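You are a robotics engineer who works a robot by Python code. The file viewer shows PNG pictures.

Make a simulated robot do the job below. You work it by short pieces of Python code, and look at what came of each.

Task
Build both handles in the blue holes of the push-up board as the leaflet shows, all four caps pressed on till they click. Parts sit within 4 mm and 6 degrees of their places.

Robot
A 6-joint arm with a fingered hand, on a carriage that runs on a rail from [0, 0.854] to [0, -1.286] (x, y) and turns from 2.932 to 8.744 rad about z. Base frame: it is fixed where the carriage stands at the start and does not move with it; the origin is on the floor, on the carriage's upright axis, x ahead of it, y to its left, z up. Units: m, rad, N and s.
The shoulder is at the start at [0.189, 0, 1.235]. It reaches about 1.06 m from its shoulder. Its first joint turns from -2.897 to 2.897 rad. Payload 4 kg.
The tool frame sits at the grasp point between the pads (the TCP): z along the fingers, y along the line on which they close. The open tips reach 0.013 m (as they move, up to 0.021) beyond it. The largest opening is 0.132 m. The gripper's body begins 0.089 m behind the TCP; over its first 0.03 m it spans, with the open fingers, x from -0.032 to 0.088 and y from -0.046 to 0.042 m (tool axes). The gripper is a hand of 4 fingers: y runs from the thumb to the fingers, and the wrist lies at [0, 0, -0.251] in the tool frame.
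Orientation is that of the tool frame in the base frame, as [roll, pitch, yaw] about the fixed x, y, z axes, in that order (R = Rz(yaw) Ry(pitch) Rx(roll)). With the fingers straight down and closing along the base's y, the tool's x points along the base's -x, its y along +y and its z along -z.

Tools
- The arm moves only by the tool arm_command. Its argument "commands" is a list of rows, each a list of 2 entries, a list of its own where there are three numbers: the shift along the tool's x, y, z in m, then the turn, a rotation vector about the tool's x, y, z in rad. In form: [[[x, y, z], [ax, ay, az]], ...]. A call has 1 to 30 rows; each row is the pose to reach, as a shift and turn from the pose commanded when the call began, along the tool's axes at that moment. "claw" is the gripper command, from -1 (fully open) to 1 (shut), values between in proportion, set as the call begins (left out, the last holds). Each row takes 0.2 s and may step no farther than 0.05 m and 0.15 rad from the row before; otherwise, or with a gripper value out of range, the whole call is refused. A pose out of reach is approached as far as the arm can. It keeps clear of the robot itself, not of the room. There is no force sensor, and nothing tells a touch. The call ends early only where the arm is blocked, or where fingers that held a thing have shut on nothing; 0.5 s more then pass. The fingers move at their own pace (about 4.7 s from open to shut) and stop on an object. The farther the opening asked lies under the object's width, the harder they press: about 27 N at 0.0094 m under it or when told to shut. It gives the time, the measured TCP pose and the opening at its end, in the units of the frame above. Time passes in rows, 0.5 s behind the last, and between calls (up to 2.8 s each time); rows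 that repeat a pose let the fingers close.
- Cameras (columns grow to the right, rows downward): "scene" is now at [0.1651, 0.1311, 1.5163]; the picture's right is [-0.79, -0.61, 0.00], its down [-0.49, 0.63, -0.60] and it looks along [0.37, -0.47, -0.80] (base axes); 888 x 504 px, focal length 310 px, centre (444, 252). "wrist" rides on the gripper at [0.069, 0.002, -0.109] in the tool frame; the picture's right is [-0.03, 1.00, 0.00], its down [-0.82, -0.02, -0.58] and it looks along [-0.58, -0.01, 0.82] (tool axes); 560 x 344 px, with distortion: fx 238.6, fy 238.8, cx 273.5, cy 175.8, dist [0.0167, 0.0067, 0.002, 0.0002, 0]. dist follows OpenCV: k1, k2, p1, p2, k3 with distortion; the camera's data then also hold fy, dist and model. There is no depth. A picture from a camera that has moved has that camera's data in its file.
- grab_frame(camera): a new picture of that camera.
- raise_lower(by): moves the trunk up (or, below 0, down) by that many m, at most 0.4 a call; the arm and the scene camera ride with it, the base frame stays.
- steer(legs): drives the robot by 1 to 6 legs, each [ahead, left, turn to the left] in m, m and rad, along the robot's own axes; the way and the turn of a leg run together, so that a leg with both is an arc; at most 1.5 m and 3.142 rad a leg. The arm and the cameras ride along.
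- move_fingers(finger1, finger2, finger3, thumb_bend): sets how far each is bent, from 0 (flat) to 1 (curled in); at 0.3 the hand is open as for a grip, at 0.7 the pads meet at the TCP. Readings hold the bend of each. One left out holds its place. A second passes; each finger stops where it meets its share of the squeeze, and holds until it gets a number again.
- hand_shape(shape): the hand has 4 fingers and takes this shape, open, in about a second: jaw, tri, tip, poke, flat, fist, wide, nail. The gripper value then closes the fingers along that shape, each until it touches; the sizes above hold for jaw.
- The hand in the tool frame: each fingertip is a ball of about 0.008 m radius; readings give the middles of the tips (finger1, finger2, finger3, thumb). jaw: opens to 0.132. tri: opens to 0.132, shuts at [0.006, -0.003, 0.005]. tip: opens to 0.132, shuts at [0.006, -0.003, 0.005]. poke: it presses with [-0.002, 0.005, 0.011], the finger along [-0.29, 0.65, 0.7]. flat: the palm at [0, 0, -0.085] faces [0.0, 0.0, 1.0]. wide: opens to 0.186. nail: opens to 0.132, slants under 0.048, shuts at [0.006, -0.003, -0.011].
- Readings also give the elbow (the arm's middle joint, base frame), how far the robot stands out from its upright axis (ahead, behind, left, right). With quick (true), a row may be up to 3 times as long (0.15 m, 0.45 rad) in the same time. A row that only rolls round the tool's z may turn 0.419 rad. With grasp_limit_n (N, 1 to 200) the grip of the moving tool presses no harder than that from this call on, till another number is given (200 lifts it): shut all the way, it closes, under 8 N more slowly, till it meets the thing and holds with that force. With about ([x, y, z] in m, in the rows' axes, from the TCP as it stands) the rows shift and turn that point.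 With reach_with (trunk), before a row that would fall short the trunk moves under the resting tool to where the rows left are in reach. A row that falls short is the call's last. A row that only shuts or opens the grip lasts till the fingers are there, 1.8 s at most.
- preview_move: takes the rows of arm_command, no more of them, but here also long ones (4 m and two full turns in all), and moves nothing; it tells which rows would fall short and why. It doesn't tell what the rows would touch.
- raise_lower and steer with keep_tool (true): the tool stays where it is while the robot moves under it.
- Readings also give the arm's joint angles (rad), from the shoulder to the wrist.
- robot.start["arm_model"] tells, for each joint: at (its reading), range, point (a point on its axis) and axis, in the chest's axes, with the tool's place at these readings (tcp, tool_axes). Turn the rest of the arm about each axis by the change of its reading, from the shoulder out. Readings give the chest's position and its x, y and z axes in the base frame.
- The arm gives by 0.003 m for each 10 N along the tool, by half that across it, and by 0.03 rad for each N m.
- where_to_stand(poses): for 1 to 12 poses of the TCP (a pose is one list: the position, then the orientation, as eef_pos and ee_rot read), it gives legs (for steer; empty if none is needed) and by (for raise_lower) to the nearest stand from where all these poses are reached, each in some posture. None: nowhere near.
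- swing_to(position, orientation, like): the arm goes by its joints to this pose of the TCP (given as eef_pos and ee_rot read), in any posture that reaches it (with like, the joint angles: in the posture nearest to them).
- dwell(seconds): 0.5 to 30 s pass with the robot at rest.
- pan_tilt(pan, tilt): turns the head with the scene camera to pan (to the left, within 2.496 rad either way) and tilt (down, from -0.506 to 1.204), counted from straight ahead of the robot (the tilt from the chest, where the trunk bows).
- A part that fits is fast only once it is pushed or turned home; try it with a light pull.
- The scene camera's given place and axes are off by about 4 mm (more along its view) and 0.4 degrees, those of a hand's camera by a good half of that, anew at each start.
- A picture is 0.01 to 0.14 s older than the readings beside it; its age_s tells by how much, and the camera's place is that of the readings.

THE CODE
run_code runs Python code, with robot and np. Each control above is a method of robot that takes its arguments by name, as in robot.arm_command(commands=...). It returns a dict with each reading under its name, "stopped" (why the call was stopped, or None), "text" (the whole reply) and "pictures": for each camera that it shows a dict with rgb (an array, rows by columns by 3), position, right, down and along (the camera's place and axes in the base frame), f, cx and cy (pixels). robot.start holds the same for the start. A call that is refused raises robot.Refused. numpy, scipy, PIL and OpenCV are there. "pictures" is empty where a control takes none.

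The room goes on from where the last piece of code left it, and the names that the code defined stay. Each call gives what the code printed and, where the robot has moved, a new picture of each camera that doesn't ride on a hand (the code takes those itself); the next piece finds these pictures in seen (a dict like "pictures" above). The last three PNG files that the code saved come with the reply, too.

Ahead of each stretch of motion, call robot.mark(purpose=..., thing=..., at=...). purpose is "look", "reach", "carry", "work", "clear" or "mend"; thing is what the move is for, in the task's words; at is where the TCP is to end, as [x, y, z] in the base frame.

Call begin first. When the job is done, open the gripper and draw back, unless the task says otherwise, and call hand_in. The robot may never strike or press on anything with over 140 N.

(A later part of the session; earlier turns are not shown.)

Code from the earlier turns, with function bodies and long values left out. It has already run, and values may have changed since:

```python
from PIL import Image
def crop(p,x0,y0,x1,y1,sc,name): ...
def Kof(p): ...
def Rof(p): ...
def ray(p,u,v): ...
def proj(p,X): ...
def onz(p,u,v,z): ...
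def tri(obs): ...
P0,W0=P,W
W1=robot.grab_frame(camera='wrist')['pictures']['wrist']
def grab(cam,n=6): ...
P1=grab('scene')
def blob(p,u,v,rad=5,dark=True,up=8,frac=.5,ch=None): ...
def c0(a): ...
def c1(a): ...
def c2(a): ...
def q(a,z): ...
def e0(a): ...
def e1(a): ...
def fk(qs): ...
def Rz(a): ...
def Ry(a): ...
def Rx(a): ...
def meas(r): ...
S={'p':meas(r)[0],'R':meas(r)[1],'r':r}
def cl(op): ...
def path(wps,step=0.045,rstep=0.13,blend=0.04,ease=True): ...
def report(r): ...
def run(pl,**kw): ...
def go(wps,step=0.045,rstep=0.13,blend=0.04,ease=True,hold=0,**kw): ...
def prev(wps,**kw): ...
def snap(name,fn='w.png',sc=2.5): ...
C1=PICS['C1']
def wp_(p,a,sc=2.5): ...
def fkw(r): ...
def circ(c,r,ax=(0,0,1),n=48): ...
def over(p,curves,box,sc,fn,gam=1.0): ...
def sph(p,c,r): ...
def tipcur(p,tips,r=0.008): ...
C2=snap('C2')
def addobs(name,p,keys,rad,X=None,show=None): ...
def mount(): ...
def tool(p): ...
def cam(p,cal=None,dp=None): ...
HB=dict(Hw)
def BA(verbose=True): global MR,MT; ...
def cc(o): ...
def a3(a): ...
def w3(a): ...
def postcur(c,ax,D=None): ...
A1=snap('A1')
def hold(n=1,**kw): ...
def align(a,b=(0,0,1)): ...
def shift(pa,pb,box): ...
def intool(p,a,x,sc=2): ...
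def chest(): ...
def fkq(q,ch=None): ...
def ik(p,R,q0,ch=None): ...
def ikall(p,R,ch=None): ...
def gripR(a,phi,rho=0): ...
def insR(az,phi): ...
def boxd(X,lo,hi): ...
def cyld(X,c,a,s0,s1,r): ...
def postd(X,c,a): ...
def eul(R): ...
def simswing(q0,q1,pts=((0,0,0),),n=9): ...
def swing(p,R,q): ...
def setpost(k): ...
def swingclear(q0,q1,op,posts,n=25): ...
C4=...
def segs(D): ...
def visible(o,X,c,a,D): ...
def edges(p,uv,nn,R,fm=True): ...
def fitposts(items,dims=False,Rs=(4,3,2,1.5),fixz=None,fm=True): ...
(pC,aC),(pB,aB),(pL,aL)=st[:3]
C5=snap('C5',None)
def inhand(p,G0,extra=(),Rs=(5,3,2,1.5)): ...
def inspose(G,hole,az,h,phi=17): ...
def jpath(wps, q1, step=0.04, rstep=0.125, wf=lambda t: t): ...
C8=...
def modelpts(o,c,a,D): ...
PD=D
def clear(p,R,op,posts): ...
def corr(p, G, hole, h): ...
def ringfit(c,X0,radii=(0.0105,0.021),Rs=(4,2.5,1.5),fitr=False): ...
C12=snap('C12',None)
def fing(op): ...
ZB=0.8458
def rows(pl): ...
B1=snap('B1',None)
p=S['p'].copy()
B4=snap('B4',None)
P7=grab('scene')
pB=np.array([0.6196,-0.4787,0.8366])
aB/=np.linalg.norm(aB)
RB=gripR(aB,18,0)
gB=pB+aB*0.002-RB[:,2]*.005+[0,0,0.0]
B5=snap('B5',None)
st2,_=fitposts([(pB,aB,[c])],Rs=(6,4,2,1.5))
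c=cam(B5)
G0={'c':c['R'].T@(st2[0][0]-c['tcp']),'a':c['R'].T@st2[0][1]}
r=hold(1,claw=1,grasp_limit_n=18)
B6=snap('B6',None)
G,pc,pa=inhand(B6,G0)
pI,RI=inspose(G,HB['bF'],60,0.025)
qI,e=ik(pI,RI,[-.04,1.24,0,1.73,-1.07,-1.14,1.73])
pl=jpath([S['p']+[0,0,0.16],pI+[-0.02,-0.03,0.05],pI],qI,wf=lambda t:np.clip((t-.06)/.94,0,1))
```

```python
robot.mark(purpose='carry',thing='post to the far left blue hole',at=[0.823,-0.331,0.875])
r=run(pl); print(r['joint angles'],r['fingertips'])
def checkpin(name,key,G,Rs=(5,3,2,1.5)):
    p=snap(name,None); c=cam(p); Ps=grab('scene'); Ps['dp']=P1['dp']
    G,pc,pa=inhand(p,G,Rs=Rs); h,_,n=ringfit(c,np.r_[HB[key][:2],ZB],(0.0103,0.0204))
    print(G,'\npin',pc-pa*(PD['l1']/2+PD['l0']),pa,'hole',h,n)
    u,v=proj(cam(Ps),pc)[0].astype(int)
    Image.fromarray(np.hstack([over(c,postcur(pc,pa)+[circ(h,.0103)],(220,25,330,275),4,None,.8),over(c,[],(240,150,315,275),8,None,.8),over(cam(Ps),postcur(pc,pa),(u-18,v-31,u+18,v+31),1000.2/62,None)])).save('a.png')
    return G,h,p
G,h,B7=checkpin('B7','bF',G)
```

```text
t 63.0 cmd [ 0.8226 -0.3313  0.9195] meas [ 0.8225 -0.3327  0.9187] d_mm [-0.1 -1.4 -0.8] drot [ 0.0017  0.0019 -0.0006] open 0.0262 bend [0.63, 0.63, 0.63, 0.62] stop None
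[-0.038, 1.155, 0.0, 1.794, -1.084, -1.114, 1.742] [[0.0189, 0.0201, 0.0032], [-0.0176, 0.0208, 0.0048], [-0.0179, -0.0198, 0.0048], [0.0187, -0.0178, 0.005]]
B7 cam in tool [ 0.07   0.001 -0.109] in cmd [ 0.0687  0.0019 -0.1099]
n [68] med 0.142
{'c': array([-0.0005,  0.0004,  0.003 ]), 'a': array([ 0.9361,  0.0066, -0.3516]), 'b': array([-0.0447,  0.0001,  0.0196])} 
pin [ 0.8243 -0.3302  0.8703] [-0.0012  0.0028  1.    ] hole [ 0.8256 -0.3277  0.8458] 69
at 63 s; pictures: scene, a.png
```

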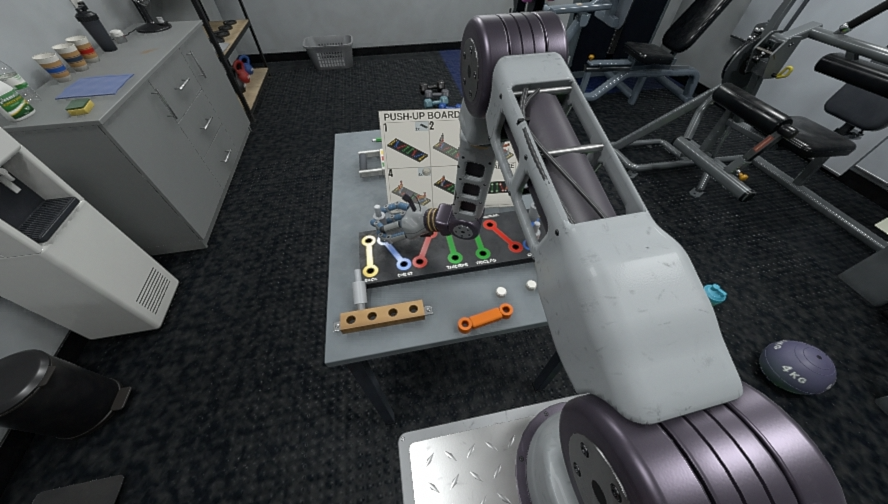

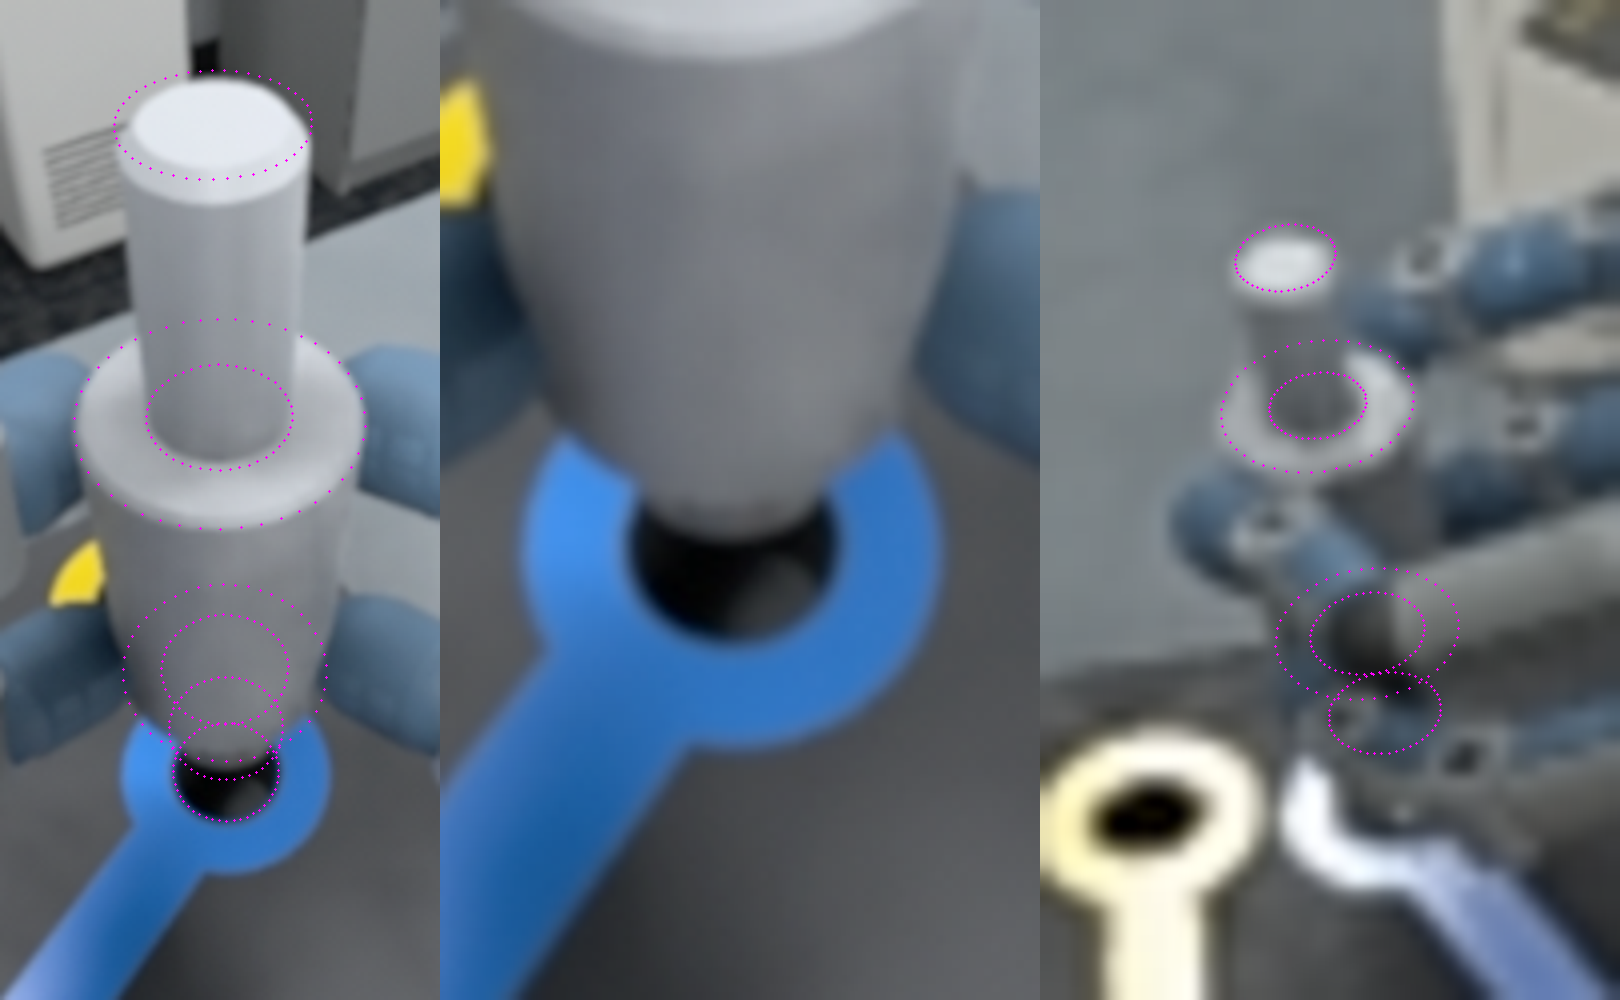

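```python
p=S['p']+[0.0009,0.0018,0]; R=S['R']
r=run([(p+[0,0,-d],R) for d in (0.006,0.015,0.022,0.028,0.034)]); B8=snap('B8',None); sh=shift(B7,B8,(252,46,294,78)); print(r['fingertips'],sh)
if abs(sh[0])<1.5 and abs(sh[1])<1.5 and r['eef_pos'][2]-S['p'][2]<0.002:
    robot.mark(purpose='work',thing='press the post home',at=[0.823,-0.330,0.875])
    r=run([(p+[0,0,-d],R) for d in (0.040,0.045,0.0485)]); B9=snap('B9',None); print(shift(B7,B9,(252,46,294,78)))
    Image.fromarray(np.hstack([over(q_,[],(220,25,330,275),4,None,.8) for q_ in (B7,B8,B9)])).save('a.png')
else: crop(B8,0,0,560,344,2.5,'a.png')
```

```text
t 64.4 cmd [ 0.8235 -0.3295  0.8855] meas [ 0.8228 -0.3296  0.885 ] d_mm [-0.7 -0.1 -0.5] drot [-0.0006  0.0019  0.0006] open 0.0262 bend [0.63, 0.63, 0.63, 0.62] stop None
B8 cam in tool [ 0.0696  0.0026 -0.1107] in cmd [ 0.0692  0.0023 -0.1109]
[[0.0185, 0.0199, 0.005], [-0.0176, 0.0208, 0.0048], [-0.0179, -0.0198, 0.0048], [0.0187, -0.0178, 0.005]] (0.25, -0.5, 0.991)
t 65.5 cmd [ 0.8235 -0.3295  0.871 ] meas [ 0.8229 -0.3317  0.8756] d_mm [-0.6 -2.2  4.6] drot [ 0.0058 -0.0031 -0.0011] open 0.0262 bend [0.63, 0.63, 0.63, 0.62] stop None
B9 cam in tool [ 0.0698  0.0024 -0.109 ] in cmd [ 0.0726  0.003  -0.1132]
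(0.375, -2.375, 0.993)
at 65 s; pictures: scene, a.png
```

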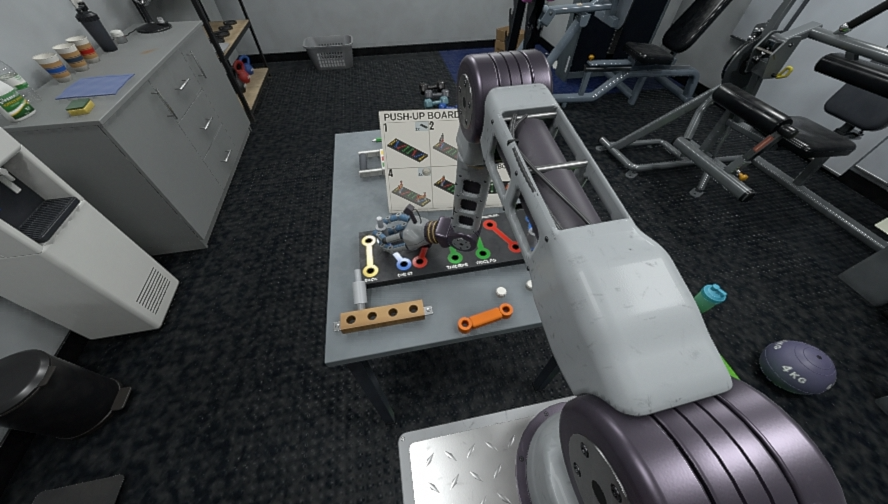

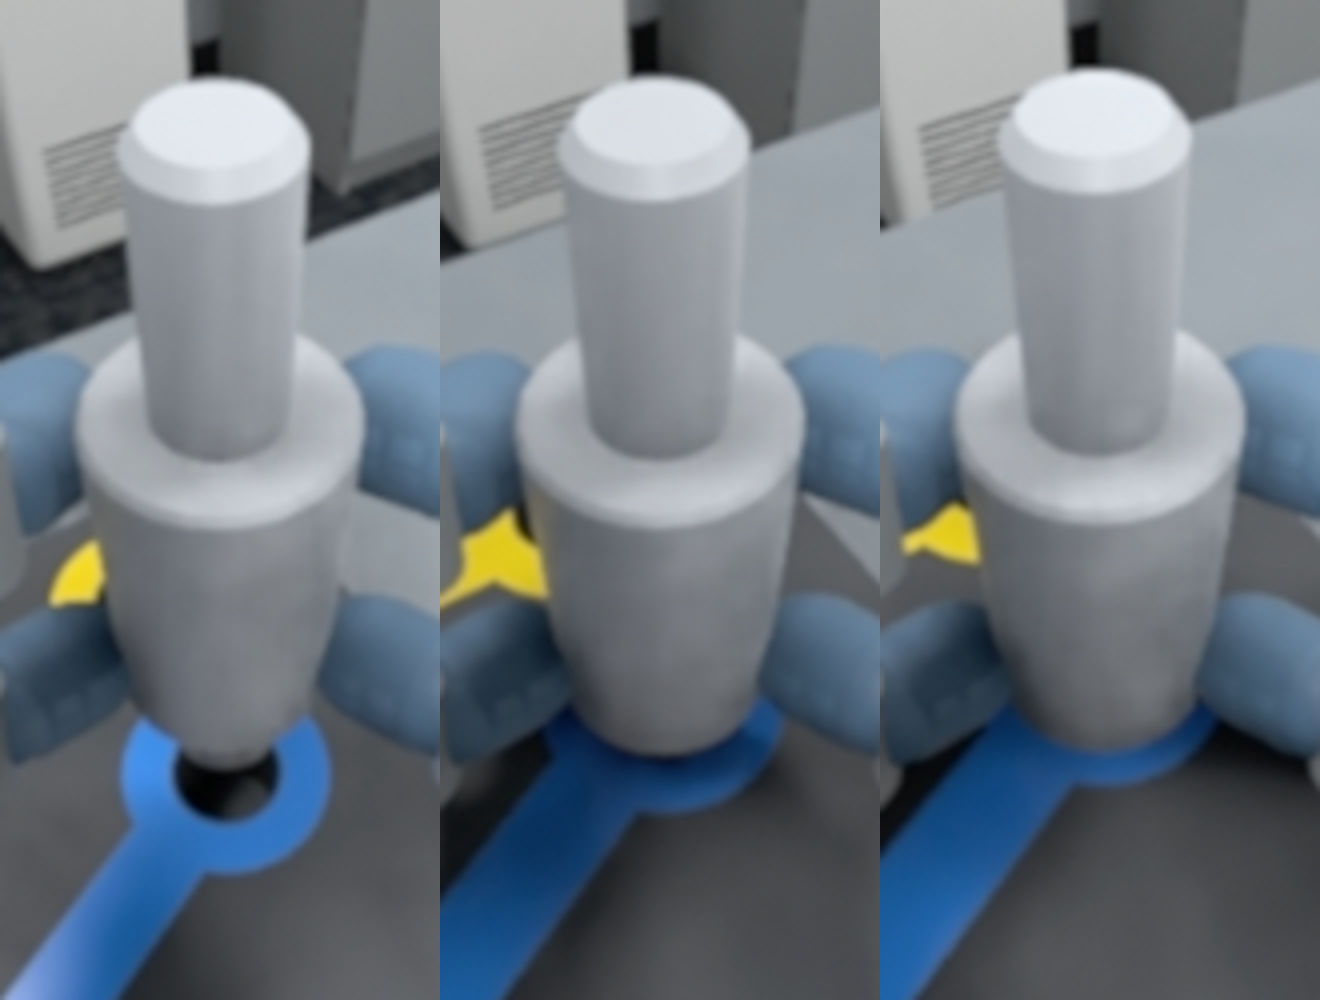

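```python
st2,_=fitposts([(pL+[0,.0015,-.0055],aL,[cam(p) for p in (C4,C5,W0,C1,P0,P1)])],Rs=(3,2,1.5)); print(st2); pL,aL=st2[0]
Image.fromarray(np.hstack([over(cam(C5),postcur(pL,aL),(225,255,325,320),8,None),over(cam(P1),postcur(pL,aL),(335,262,400,314),10,None)])).save('a.png')
for phi,rho,s,up in [(18,0,.001,0.001),(18,8,.001,0.001),(18,-8,.001,0.001),(16,0,0,0.002),(16,10,0,0.002),(22,8,0,0.002)]:
    R=gripR(aL,phi,rho); u=np.cross(np.cross(aL,[0,0,1]),aL);u/=np.linalg.norm(u); p=pL+aL*s-R[:,2]*.005+u*up; print(phi,rho,s,up,R[:,2],clear(p,R,.040,{'L':(pL,aL)}),ikall(p,R),ikall(p-R[:,2]*.07,R)[0])
for az in (-30,0,30,60): print('bN',az,ikall(HB['bN']+[0,0,.03],insR(az,19)))
```

```text
n [124, 101, 106, 54, 121, 124] med 0.311
[(array([ 0.6531, -0.2557,  0.8499]), array([ 0.887 , -0.0194,  0.4614]))]
18 0 0.001 0.001 [ 0.1646 -0.0036 -0.9864] {'table': [25.4, 19.5, 19.5, 25.4], 'board': [3.8, 35.9, 44.0, 22.9], 'rack': [56.3, 20.4, 21.7, 57.6], 'L': [4.4, 4.8, 4.8, 4.4]} ([array([-0.62,  0.95,  0.  ,  1.89, -0.52,  0.2 ,  2.71]), array([-0.62,  0.95,  0.  ,  1.89,  2.62, -0.2 , -0.43])], 0.0) [array([-0.63,  0.79,  0.  ,  1.96, -0.37,  0.28,  2.57]), array([-0.63,  0.79,  0.  ,  1.96,  2.77, -0.28, -0.57])]
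18 8 0.001 0.001 [ 0.1632  0.1288 -0.9781] {'table': [22.0, 16.0, 22.9, 28.9], 'board': [0.2, 34.0, 45.2, 25.0], 'rack': [57.6, 21.7, 20.6, 56.5], 'L': [4.2, 4.6, 4.9, 4.5]} ([array([-0.56,  0.93,  0.  ,  1.95,  0.43,  0.06,  1.67]), array([-0.56,  0.93,  0.  ,  1.95, -2.71, -0.06, -1.47])], 0.0) [array([-0.56,  0.77,  0.  ,  2.04,  0.18,  0.13,  1.91]), array([-0.56,  0.77,  0.  ,  2.04, -2.96, -0.13, -1.23])]
18 -8 0.001 0.001 [ 0.1574 -0.1358 -0.9781] {'table': [28.9, 22.9, 16.0, 22.0], 'board': [7.7, 37.9, 42.7, 20.8], 'rack': [55.3, 19.4, 23.1, 59.0], 'L': [4.5, 4.9, 4.6, 4.2]} ([array([-0.67,  0.97,  0.  ,  1.82, -0.6 ,  0.37,  2.87]), array([-0.67,  0.97,  0.  ,  1.82,  2.54, -0.37, -0.27])], 0.0) [array([-0.69,  0.83,  0.  ,  1.87, -0.48,  0.46,  2.77]), array([-0.69,  0.83,  0.  ,  1.87,  2.66, -0.46, -0.37])]
16 0 0 0.002 [ 0.1989 -0.0044 -0.98  ] {'table': [26.5, 19.3, 19.3, 26.5], 'board': [5.6, 37.1, 45.0, 23.6], 'rack': [55.0, 19.1, 20.3, 56.3], 'L': [4.2, 4.9, 4.9, 4.2]} ([array([-0.63,  0.94,  0.  ,  1.92, -0.78,  0.17,  2.98]), array([-0.63,  0.94,  0.  ,  1.92,  2.37, -0.17, -0.16])], 0.0) [array([-0.65,  0.78,  0.  ,  1.99, -0.54,  0.24,  2.75]), array([-0.65,  0.78,  0.  ,  1.99,  2.6 , -0.24, -0.39])]
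16 10 0 0.002 [ 0.1958  0.1627 -0.9671] {'table': [22.2, 14.9, 23.6, 30.9], 'board': [1.2, 34.8, 46.5, 26.3], 'rack': [56.5, 20.5, 19.1, 55.0], 'L': [3.8, 4.5, 5.2, 4.5]} ([array([-0.56,  0.93,  0.  ,  1.99, -0.88, -0.05,  2.96]), array([-0.56,  0.93,  0.  ,  1.99,  2.26,  0.05, -0.18])], 0.0) [array([-0.55,  0.76,  0.  ,  2.09,  0.73,  0.06,  1.35]), array([-0.55,  0.76,  0.  ,  2.09, -2.42, -0.06, -1.79])]
22 8 0 0.002 [ 0.094   0.127  -0.9874] {'table': [21.2, 17.7, 24.6, 28.1], 'board': [0.8, 35.5, 46.6, 25.2], 'rack': [56.5, 20.6, 19.6, 55.2], 'L': [4.1, 5.1, 5.6, 4.7]} ([array([-0.55,  0.94,  0.  ,  1.91,  0.39,  0.16,  1.7 ]), array([-0.55,  0.94,  0.  ,  1.91, -2.75, -0.16, -1.45])], 0.0) [array([-0.54,  0.78,  0.  ,  1.98,  0.26,  0.24,  1.82]), array([-0.54,  0.78,  0.  ,  1.98, -2.88, -0.24, -1.32])]
bN -30 ([array([-0.73,  1.24,  0.  ,  1.92,  1.25, -1.25,  1.6 ]), array([-0.73,  1.24,  0.  ,  1.92, -1.9 ,  1.25, -1.55])], 0.0)
bN 0 ([array([-0.54,  1.25,  0.  ,  2.17,  0.51, -1.49,  1.71]), array([-0.54,  1.25,  0.  ,  2.17, -2.64,  1.49, -1.43])], 0.0)
bN 30 ([array([-0.18,  1.26,  0.  ,  2.2 , -0.33, -1.54,  1.46]), array([-0.18,  1.26,  0.  ,  2.2 ,  2.81,  1.54, -1.68])], 0.0)
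bN 60 ([array([ 0.06,  1.24,  0.  ,  1.99, -1.09, -1.28,  1.49]), array([ 0.06,  1.24,  0.  ,  1.99,  2.05,  1.28, -1.66])], 0.0)
at 65 s; pictures: a.png
```

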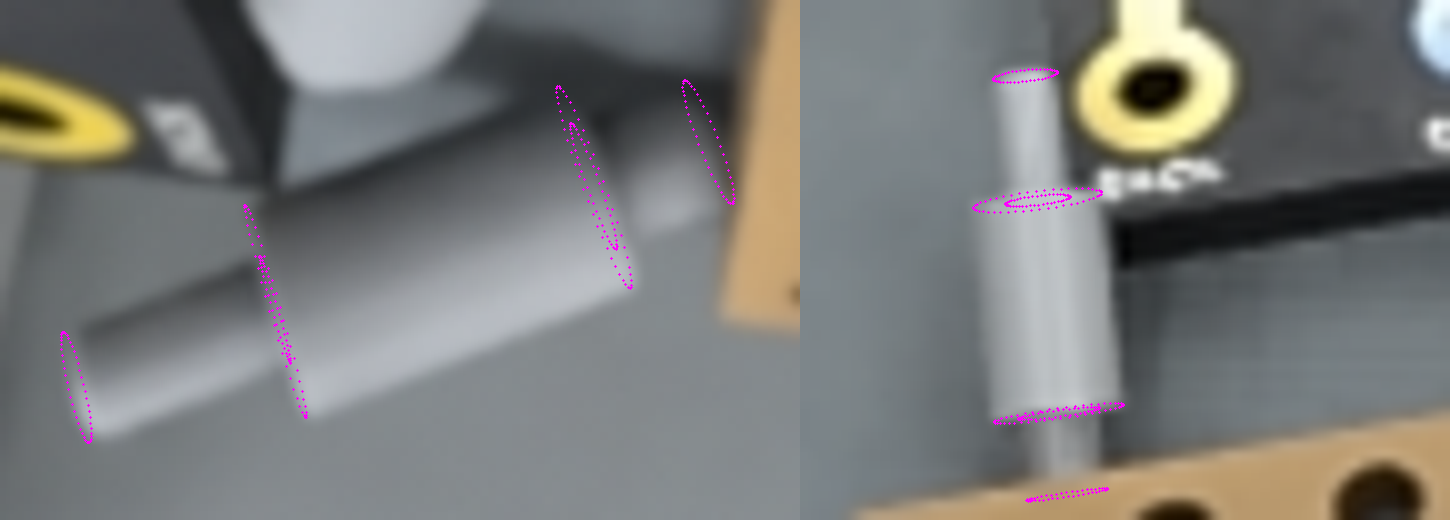

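```python
RL=gripR(aL,21,-2); u=np.cross(np.cross(aL,[0,0,1]),aL);u/=np.linalg.norm(u); gL=pL+aL*.001-RL[:,2]*.005+u*0.0015
print(clear(gL,RL,.040,{'L':(pL,aL)}))
robot.mark(purpose='clear',thing='post',at=[0.795,-0.37,0.905])
p=np.array([0.8232,-0.3302,0.8752]); R=S['R']; hz=np.array([.5,.866,0])
r=run([(p,R)]*3+[(p-hz*a+[0,0,b],R) for a,b in ((.006,.003),(.022,.012),(.046,.03))],claw=cl(0.040))
B10=snap('B10',None); over(cam(B10),postcur(*setpost('bF')),(140,0,420,250),3,'b.png')
preL=gL-RL[:,2]*0.065; qL,e=ik(preL,RL,[-.62,.8,0,1.95,-.37,.3,2.5]); print(qL,e)
pl=jpath([S['p']+[-.04,-.03,.06],preL+[0,0,.07],preL],qL)
cs=[min(min(v) for v in clear(p,R,.04,{'B':setpost('bF'),'L':(pL,aL)}).values()) for p,R in pl]; print(cs)
t=robot.preview_move(commands=rows(pl))['text']; print(t)
if t.startswith('every') and min(cs)>15:
    robot.mark(purpose='reach',thing='leaning post',at=gL.tolist())
    r=run(pl); print(r['joint angles'])
    L1=snap('L1',None); c=cam(L1); over(c,postcur(pL,aL),(0,0,560,344),2.5,'a.png')
    print(fitposts([(pL,aL,[cam(p) for p in (L1,C4,C5,W0)])],Rs=(3,2,1.5))[0])
```

```text
{'table': [25.8, 21.7, 20.0, 24.1], 'board': [4.5, 36.9, 44.0, 22.3], 'rack': [55.9, 20.1, 21.8, 57.8], 'L': [4.5, 5.2, 5.1, 4.4]}
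t 67.2 cmd [ 0.8002 -0.37    0.9052] meas [ 0.7977 -0.371   0.9051] d_mm [-2.5 -1.  -0.1] drot [ 0.0029  0.     -0.0004] open 0.0418 bend [0.58, 0.58, 0.58, 0.57] stop None
B10 cam in tool [ 0.0709  0.002  -0.1077] in cmd [ 0.0698  0.0004 -0.1098]
[-0.6275  0.8163  0.      1.8984 -0.2635  0.3679  2.4735] 8.881784197001252e-16
q range [-0.6275  0.6897  0.      1.84   -1.1315 -1.1517  1.6819] [ 0.0369  1.1743  0.      2.1791 -0.2635  0.3679  2.4735] rows 14
[31.7, 35.4, 38.3, 42.2, 49.1, 60.6, 76.0, 73.4, 70.5, 69.1, 63.3, 53.5, 44.6, 40.3]
every row is in reach
fingertips at the last pose, as now bent (base frame): [[0.663, -0.282, 0.919], [0.627, -0.281, 0.915], [0.629, -0.225, 0.913], [0.665, -0.226, 0.917]]
t 70.4 cmd [ 0.6455 -0.2532  0.9212] meas [ 0.6446 -0.2538  0.9207] d_mm [-0.9 -0.6 -0.5] drot [0.0027 0.0031 0.0028] open 0.0422 bend [0.58, 0.58, 0.58, 0.57] stop None
[-0.627, 0.815, 0.0, 1.901, -0.257, 0.368, 2.466]
L1 cam in tool [ 0.0702  0.0008 -0.1099] in cmd [ 0.0696  0.0015 -0.1092]
n [127, 125, 103, 105] med 0.319
[(array([ 0.6533, -0.255 ,  0.8498]), array([ 0.8873, -0.0195,  0.4607]))]
at 70 s; pictures: scene, b.png, a.png
```

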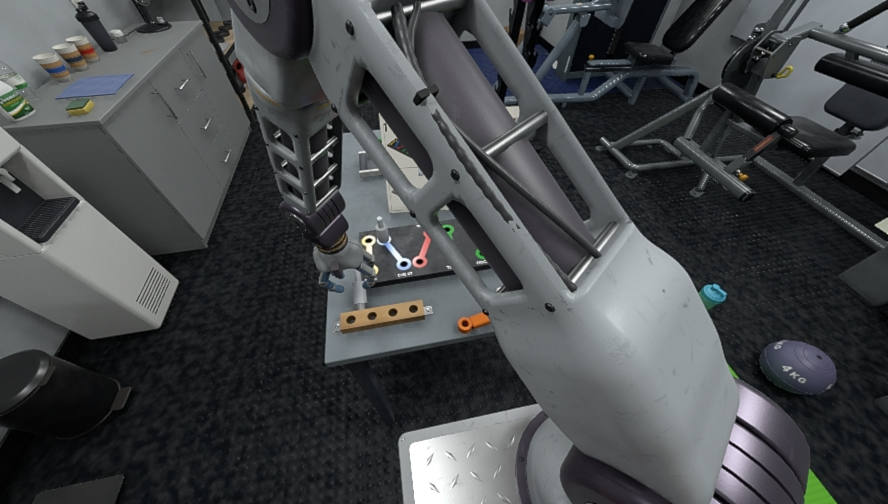

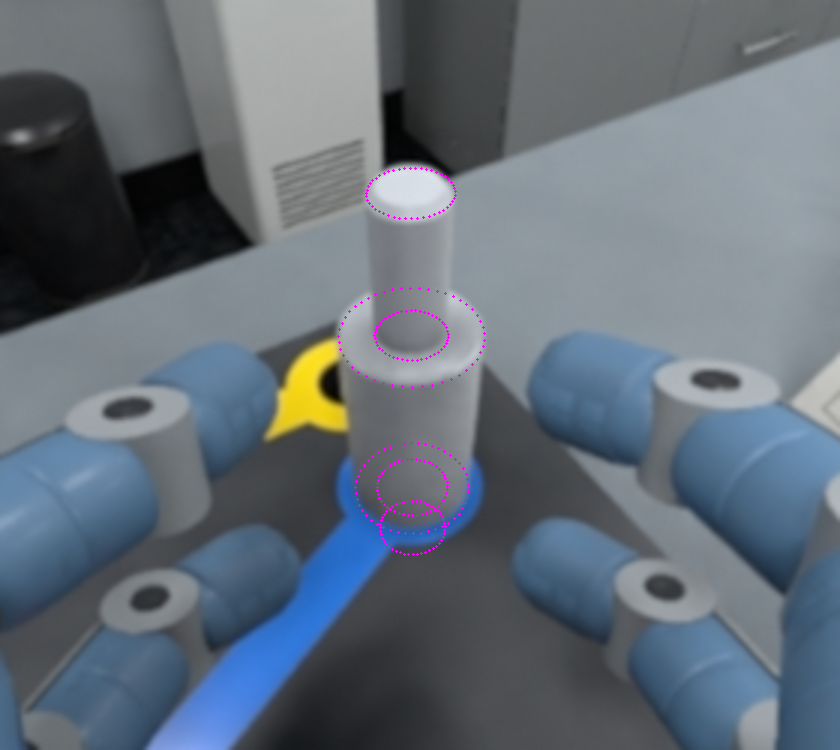

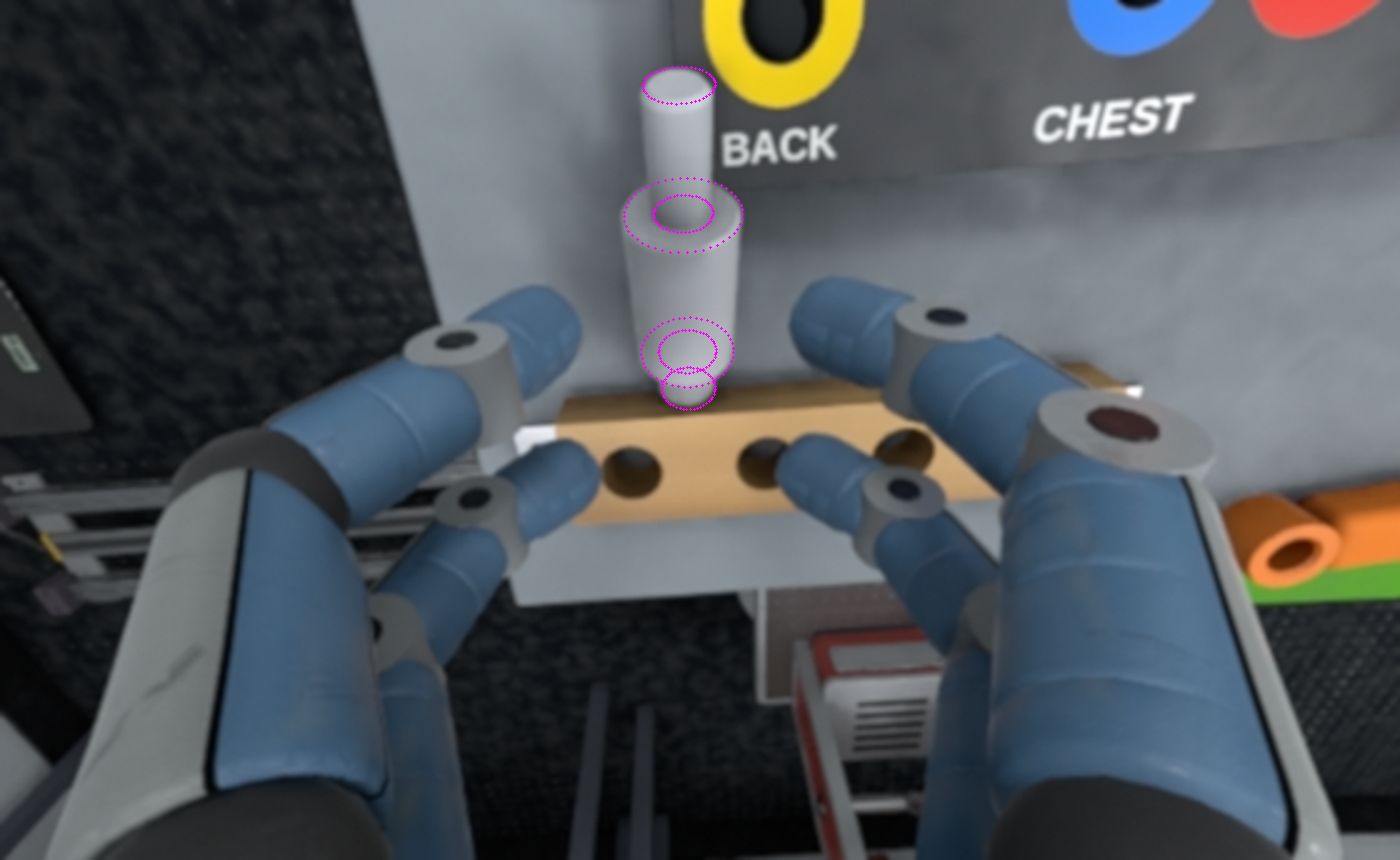

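```python
pL=np.array([0.6533,-0.255,0.8498]); gL=gL+[0.0004,0.0008,0]
r=go([(gL,RL)],step=0.025)
L2=snap('L2',None); c=cam(L2); G0,pc0,pa0=inhand(L2,{'c':c['R'].T@(pL-c['tcp']),'a':c['R'].T@aL}); print(G0)
if abs(G0['c'][1])<0.003 and np.linalg.norm(pc0-pL)<0.004:
    r=hold(1,claw=1,grasp_limit_n=18); print(r['fingertips'],r['joint angles'])
    L3=snap('L3',None); G,pc,pa=inhand(L3,G0); print(G)
    Image.fromarray(np.hstack([over(L2,[],(180,10,370,260),3,None),over(cam(L3),postcur(pc,pa),(180,10,370,260),3,None)])).save('a.png')
    pI,RI=inspose(G,HB['bN'],20,0.025); qI,e=ik(pI,RI,[-.3,1.24,0,2.2,0,-1.5,1.5]); print(pI,qI,e)
    pl=jpath([S['p']+[0.03,0,0.14],pI+[-0.02,0.02,0.05],pI],qI,wf=lambda t:np.clip((t-.08)/.92,0,1))
    print(np.array([p+R@G['b'] for p,R in pl])); print([min(min(v) for v in clear(p,R,.028,{'B':setpost('bF')}).values()) for p,R in pl])
    print(robot.preview_move(commands=rows(pl))['text'])
else: crop(L2,0,0,560,344,2.5,'a.png')
```

```text
t 71.8 cmd [ 0.6532 -0.2547  0.8567] meas [ 0.652  -0.2549  0.8567] d_mm [-1.2 -0.2  0. ] drot [0.0026 0.0011 0.0038] open 0.0422 bend [0.58, 0.58, 0.58, 0.57] stop None
L2 cam in tool [ 0.069   0.002  -0.1088] in cmd [ 0.068   0.0023 -0.1088]
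n [115] med 0.166
{'c': array([ 0.0003, -0.0003,  0.0057]), 'a': array([ 0.9289,  0.0025, -0.3702]), 'b': array([-0.0435, -0.0004,  0.0231])}
t 73.1 cmd [ 0.6532 -0.2547  0.8567] meas [ 0.6523 -0.2551  0.8565] d_mm [-0.9 -0.4 -0.2] drot [0.0017 0.0031 0.0017] open 0.0265 bend [0.63, 0.64, 0.64, 0.62] stop None
[[0.0181, 0.0201, 0.0052], [-0.0175, 0.0195, 0.0044], [-0.0177, -0.0194, 0.0039], [0.0176, -0.0212, 0.0045]] [-0.616, 0.955, 0.0, 1.847, -0.326, 0.284, 2.527]
L3 cam in tool [ 0.0688  0.002  -0.1089] in cmd [ 0.0682  0.0025 -0.1086]
n [87] med 0.144
{'c': array([-0.    ,  0.    ,  0.0049]), 'a': array([ 0.9227,  0.0103, -0.3854]), 'b': array([-0.0436, -0.0005,  0.0231])}
[ 0.7208 -0.3765  0.92  ] [-0.3063  1.108   0.      2.3205 -0.0403 -1.4619  1.5472] 9.437558488079114e-16
q range [-0.6171  0.7208  0.      1.8411 -0.3344 -1.4619  1.5472] [-0.3063  1.108   0.      2.3632 -0.0403  0.2871  2.538 ] rows 13
[[ 0.6161 -0.2535  0.8428]
 [ 0.6233 -0.2555  0.8665]
 [ 0.6314 -0.26    0.8854]
 [ 0.64   -0.2674  0.9003]
 [ 0.6494 -0.2778  0.9109]
 [ 0.6595 -0.291   0.9166]
 [ 0.6702 -0.3065  0.9173]
 [ 0.6812 -0.3231  0.9131]
 [ 0.6922 -0.3392  0.9052]
 [ 0.7029 -0.3534  0.895 ]
 [ 0.7132 -0.365   0.8839]
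 [ 0.7212 -0.3722  0.8751]
 [ 0.7251 -0.375   0.8708]]
[15.7, 40.0, 58.1, 69.5, 78.6, 84.4, 86.1, 83.4, 77.2, 68.8, 59.3, 51.6, 47.4]
every row is in reach
fingertips at the last pose, as now bent (base frame): [[0.739, -0.391, 0.935], [0.724, -0.396, 0.902], [0.711, -0.36, 0.901], [0.725, -0.354, 0.934]]
at 73 s; pictures: scene, a.png
```

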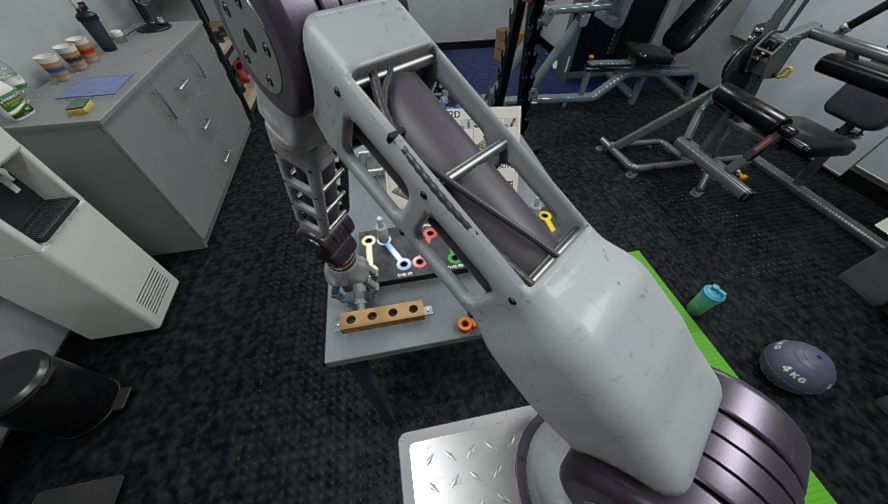

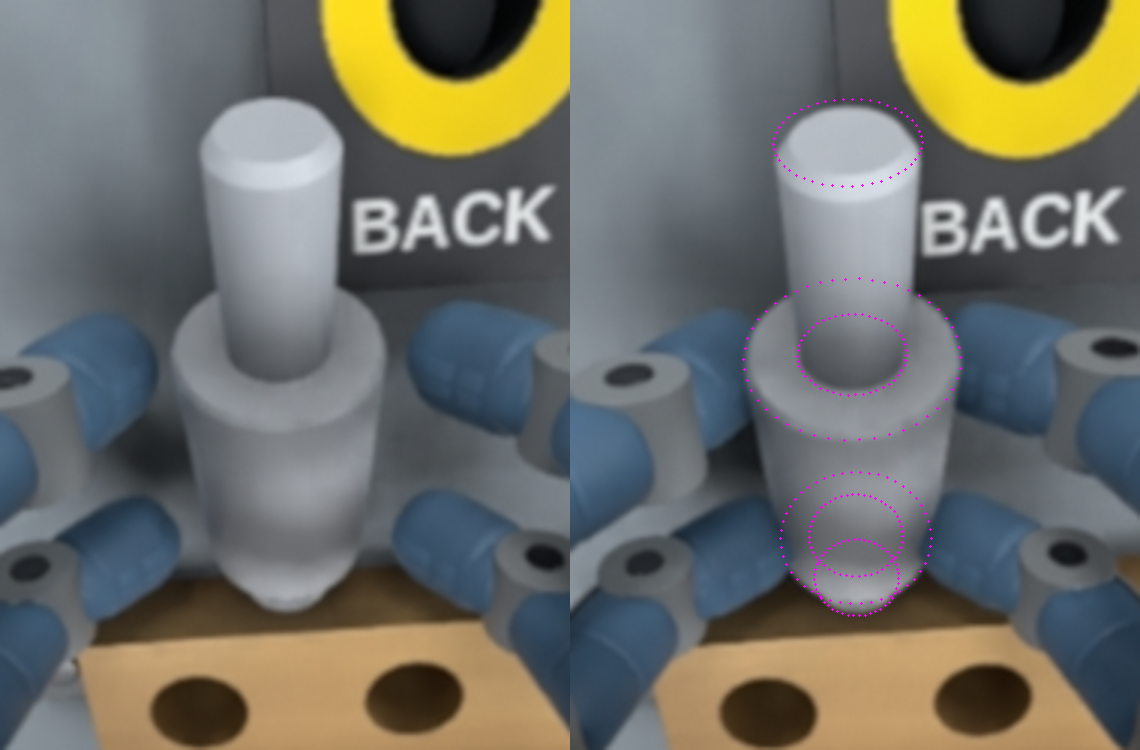

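```python
robot.mark(purpose='carry',thing='post to the near left blue hole',at=[0.721,-0.3765,0.876])
r=run(pl); print(r['joint angles'],r['fingertips'])
G,h,L4=checkpin('L4','bN',G)
```

```text
t 76.2 cmd [ 0.7208 -0.3765  0.92  ] meas [ 0.7206 -0.3773  0.9216] d_mm [-0.2 -0.8  1.6] drot [-0.0003  0.001   0.0009] open 0.0265 bend [0.63, 0.64, 0.64, 0.62] stop None
[-0.305, 1.103, 0.0, 2.327, -0.042, -1.459, 1.546] [[0.018, 0.0197, 0.0041], [-0.0175, 0.0195, 0.0044], [-0.0177, -0.0194, 0.0039], [0.0176, -0.0212, 0.0045]]
L4 cam in tool [ 0.0693  0.0019 -0.1078] in cmd [ 0.0708  0.0026 -0.1088]
n [75] med 0.122
{'c': array([-0.0004, -0.0001,  0.0044]), 'a': array([ 0.9224,  0.0108, -0.3861]), 'b': array([-0.0439, -0.0006,  0.0226])} 
pin [ 0.7251 -0.3759  0.872 ] [0.001  0.0014 1.    ] hole [ 0.7269 -0.3749  0.8458] 86
at 76 s; pictures: scene, a.png
```

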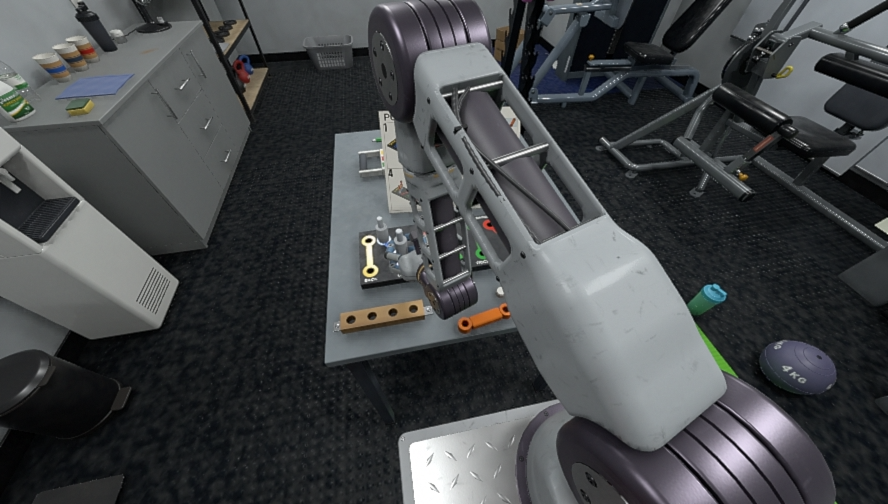

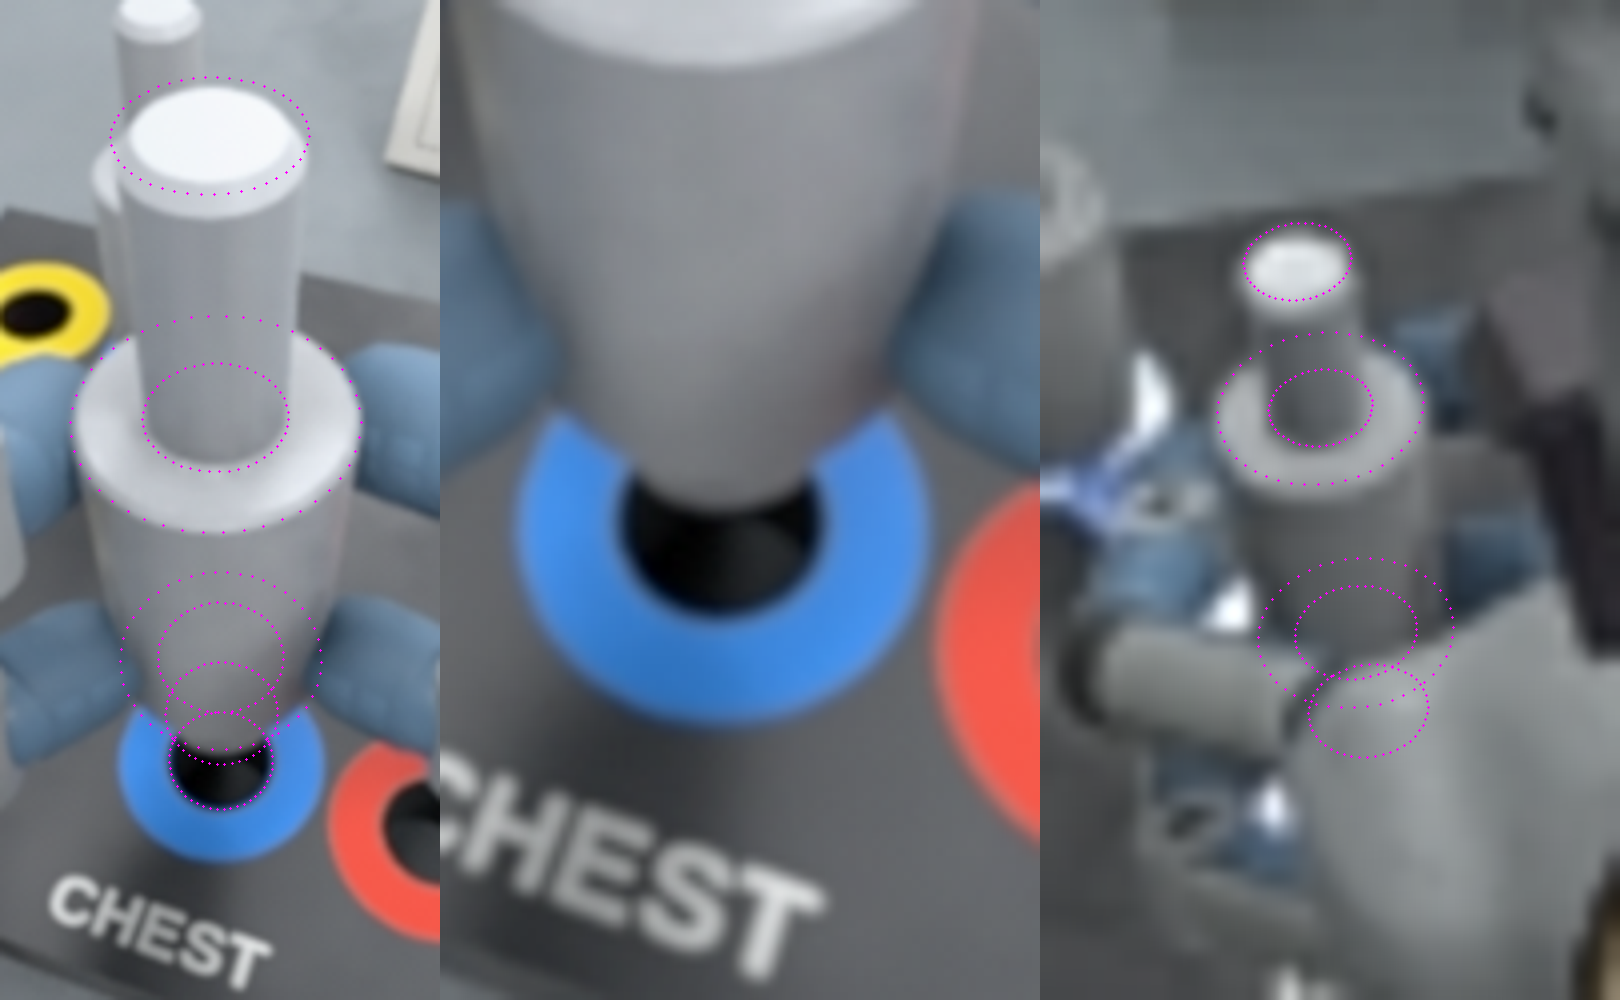

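```python
p=S['p']+[0.0011,0.0006,0]; R=S['R']
r=run([(p+[0,0,-d],R) for d in (0.006,0.015,0.022,0.028,0.034)]); L5=snap('L5',None); sh=shift(L4,L5,(254,50,292,78)); print(r['fingertips'],sh)
if abs(sh[0])<1.5 and abs(sh[1])<1.5 and r['eef_pos'][2]-S['p'][2]<0.002:
    robot.mark(purpose='work',thing='press the post home',at=[0.722,-0.376,0.875])
    r=run([(p+[0,0,-d],R) for d in (0.040,0.045,0.049)]); L6=snap('L6',None); print(shift(L4,L6,(254,50,292,78)))
    Image.fromarray(np.hstack([over(q_,[],(220,25,330,275),4,None,.8) for q_ in (L4,L5,L6)])).save('a.png')
else: crop(L5,0,0,560,344,2.5,'a.png')
```

```text
t 77.5 cmd [ 0.7219 -0.3759  0.886 ] meas [ 0.722  -0.3776  0.8858] d_mm [ 0.1 -1.7 -0.2] drot [ 0.      0.0043 -0.0004] open 0.0271 bend [0.63, 0.64, 0.64, 0.62] stop None
L5 cam in tool [ 0.0694  0.0011 -0.11  ] in cmd [ 0.0695  0.0028 -0.1101]
[[0.018, 0.0197, 0.0041], [-0.0175, 0.0195, 0.0044], [-0.0177, -0.0194, 0.0039], [0.019, -0.0191, 0.0034]] (2.125, -0.375, 0.996)
at 78 s; pictures: scene, a.png
```

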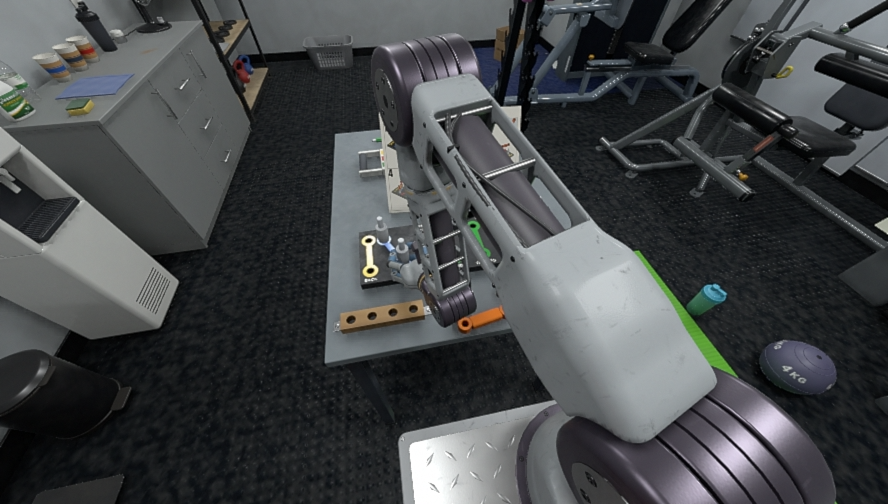

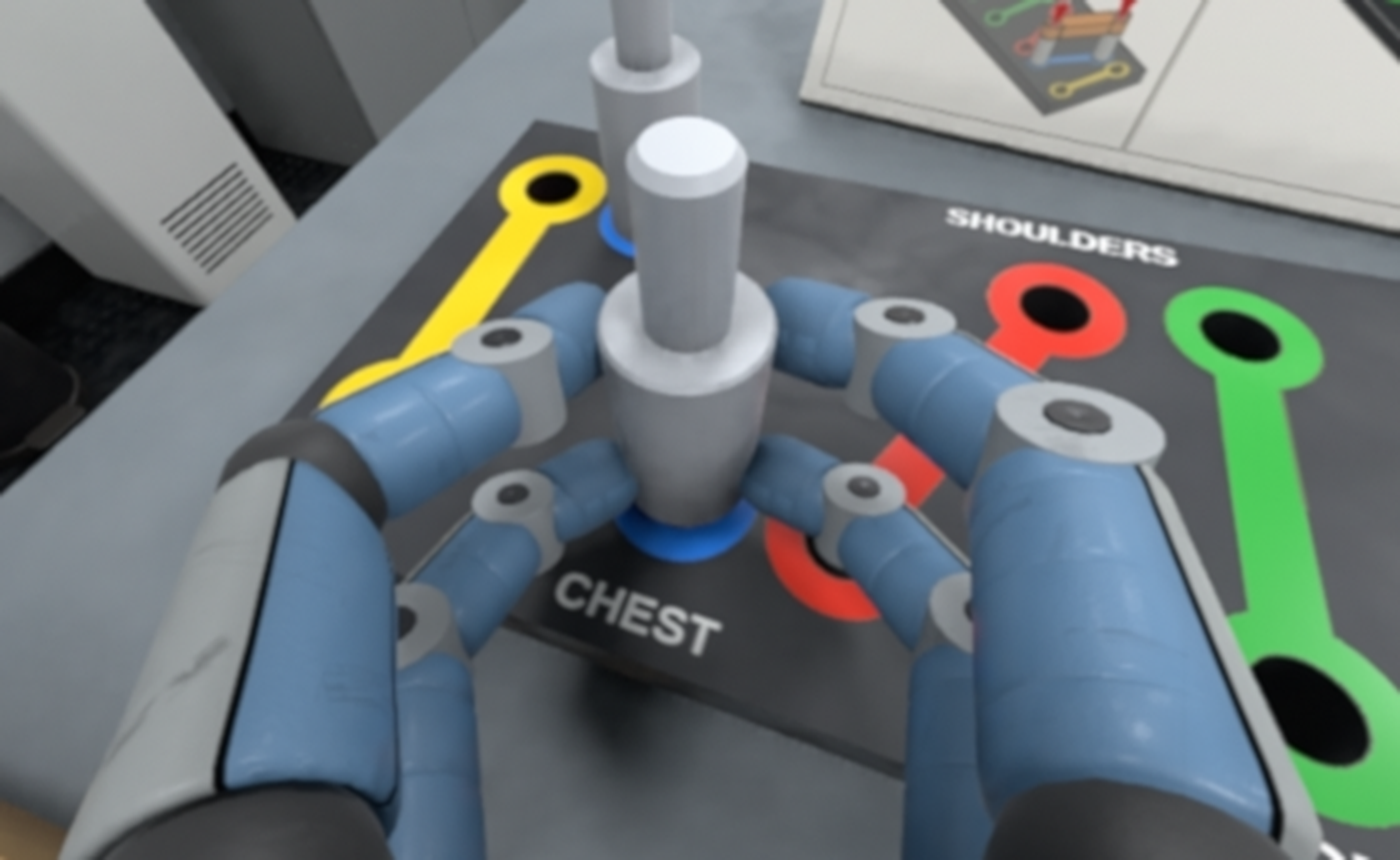

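```python
robot.mark(purpose='work',thing='press the post home',at=[0.722,-0.376,0.875])
r=run([(p+[-0.0002,0.0008,-d],R) for d in (0.040,0.045,0.049)]); L6=snap('L6',None); print(shift(L4,L6,(254,50,292,78)))
def T(*obs): 
    X,e=tri([wp_(cam(p),a) for p,a in obs]); return X,np.round(np.array(e)*1e3,1)
print('h1a',T((A1,(376,220)),(C4,(1089,248)),(B4,(246,348))))
print('h1b',T((A1,(106,272)),(B5,(583,651)),(B1,(618,593))))
print('h2a',T((C1,(213,275)),(C2,(77,327)),(B5,(846,717))))
print('h2b',T((C12,(850,190)),(W1,(707*1.25,491*1.25))))
print('cap1',T((C1,(535,176)),(C2,(491,197)),(B5,(727,621))))
print('cap2',T((C1,(330,194)),(C2,(219,220)),(C12,(1238,375)),(B5,(772,678))))
print('cap3',T((B5,(658,710)),(B4,(662,667))),onz(*cc(e1((1165,863))),.836))
print('cap4',T((C12,(980,174)),(C8,(996,303))),onz(*cc(e1((1322,762))),.836),onz(*wp_(cam(C12),(980,174)),.836))
Image.fromarray(np.vstack([np.hstack([over(B4,[],(50,80,200,200),5,None),over(C4,[],(370,5,520,125),5,None)]),np.hstack([over(C8,[],(485,195,560,255),10,None),over(B5,[],(180,195,330,315),5,None)])])).save('a.png')
Image.fromarray(L4['rgb']).crop((320,0,560,110)).resize((1440,660),Image.BICUBIC).save('b.png')
```

```text
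t 78.4 cmd [ 0.7217 -0.3751  0.871 ] meas [ 0.7216 -0.376   0.8751] d_mm [-0.1 -0.9  4.1] drot [ 0.     -0.0021  0.002 ] open 0.0271 bend [0.63, 0.64, 0.64, 0.62] stop None
L6 cam in tool [ 0.0711  0.0003 -0.1089] in cmd [ 0.0745  0.0012 -0.111 ]
(1.0, -2.375, 0.997)
h1a (array([ 0.522 , -0.4966,  0.84  ]), array([0.2, 0.5, 0.6]))
h1b (array([ 0.5402, -0.6052,  0.8411]), array([0.5, 0.7, 0.8]))
h2a (array([ 0.6332, -0.7552,  0.8414]), array([0.7, 0.5, 0.3]))
h2b (array([ 0.6457, -0.8663,  0.8398]), array([0.7, 0.7]))
cap1 (array([ 0.5979, -0.6131,  0.8331]), array([0.3, 0. , 0.3]))
cap2 (array([ 0.5955, -0.6917,  0.8567]), array([ 6.6,  8.8, 35.1, 22.6]))
cap3 (array([ 0.5247, -0.7507,  0.8314]), array([0.3, 0.3])) [ 0.5253 -0.7455  0.836 ]
cap4 (array([ 0.5786, -0.8838,  0.8333]), array([0.2, 0.2])) [ 0.5761 -0.8815  0.836 ] [ 0.581  -0.8795  0.836 ]
at 78 s; pictures: scene, a.png, b.png
```

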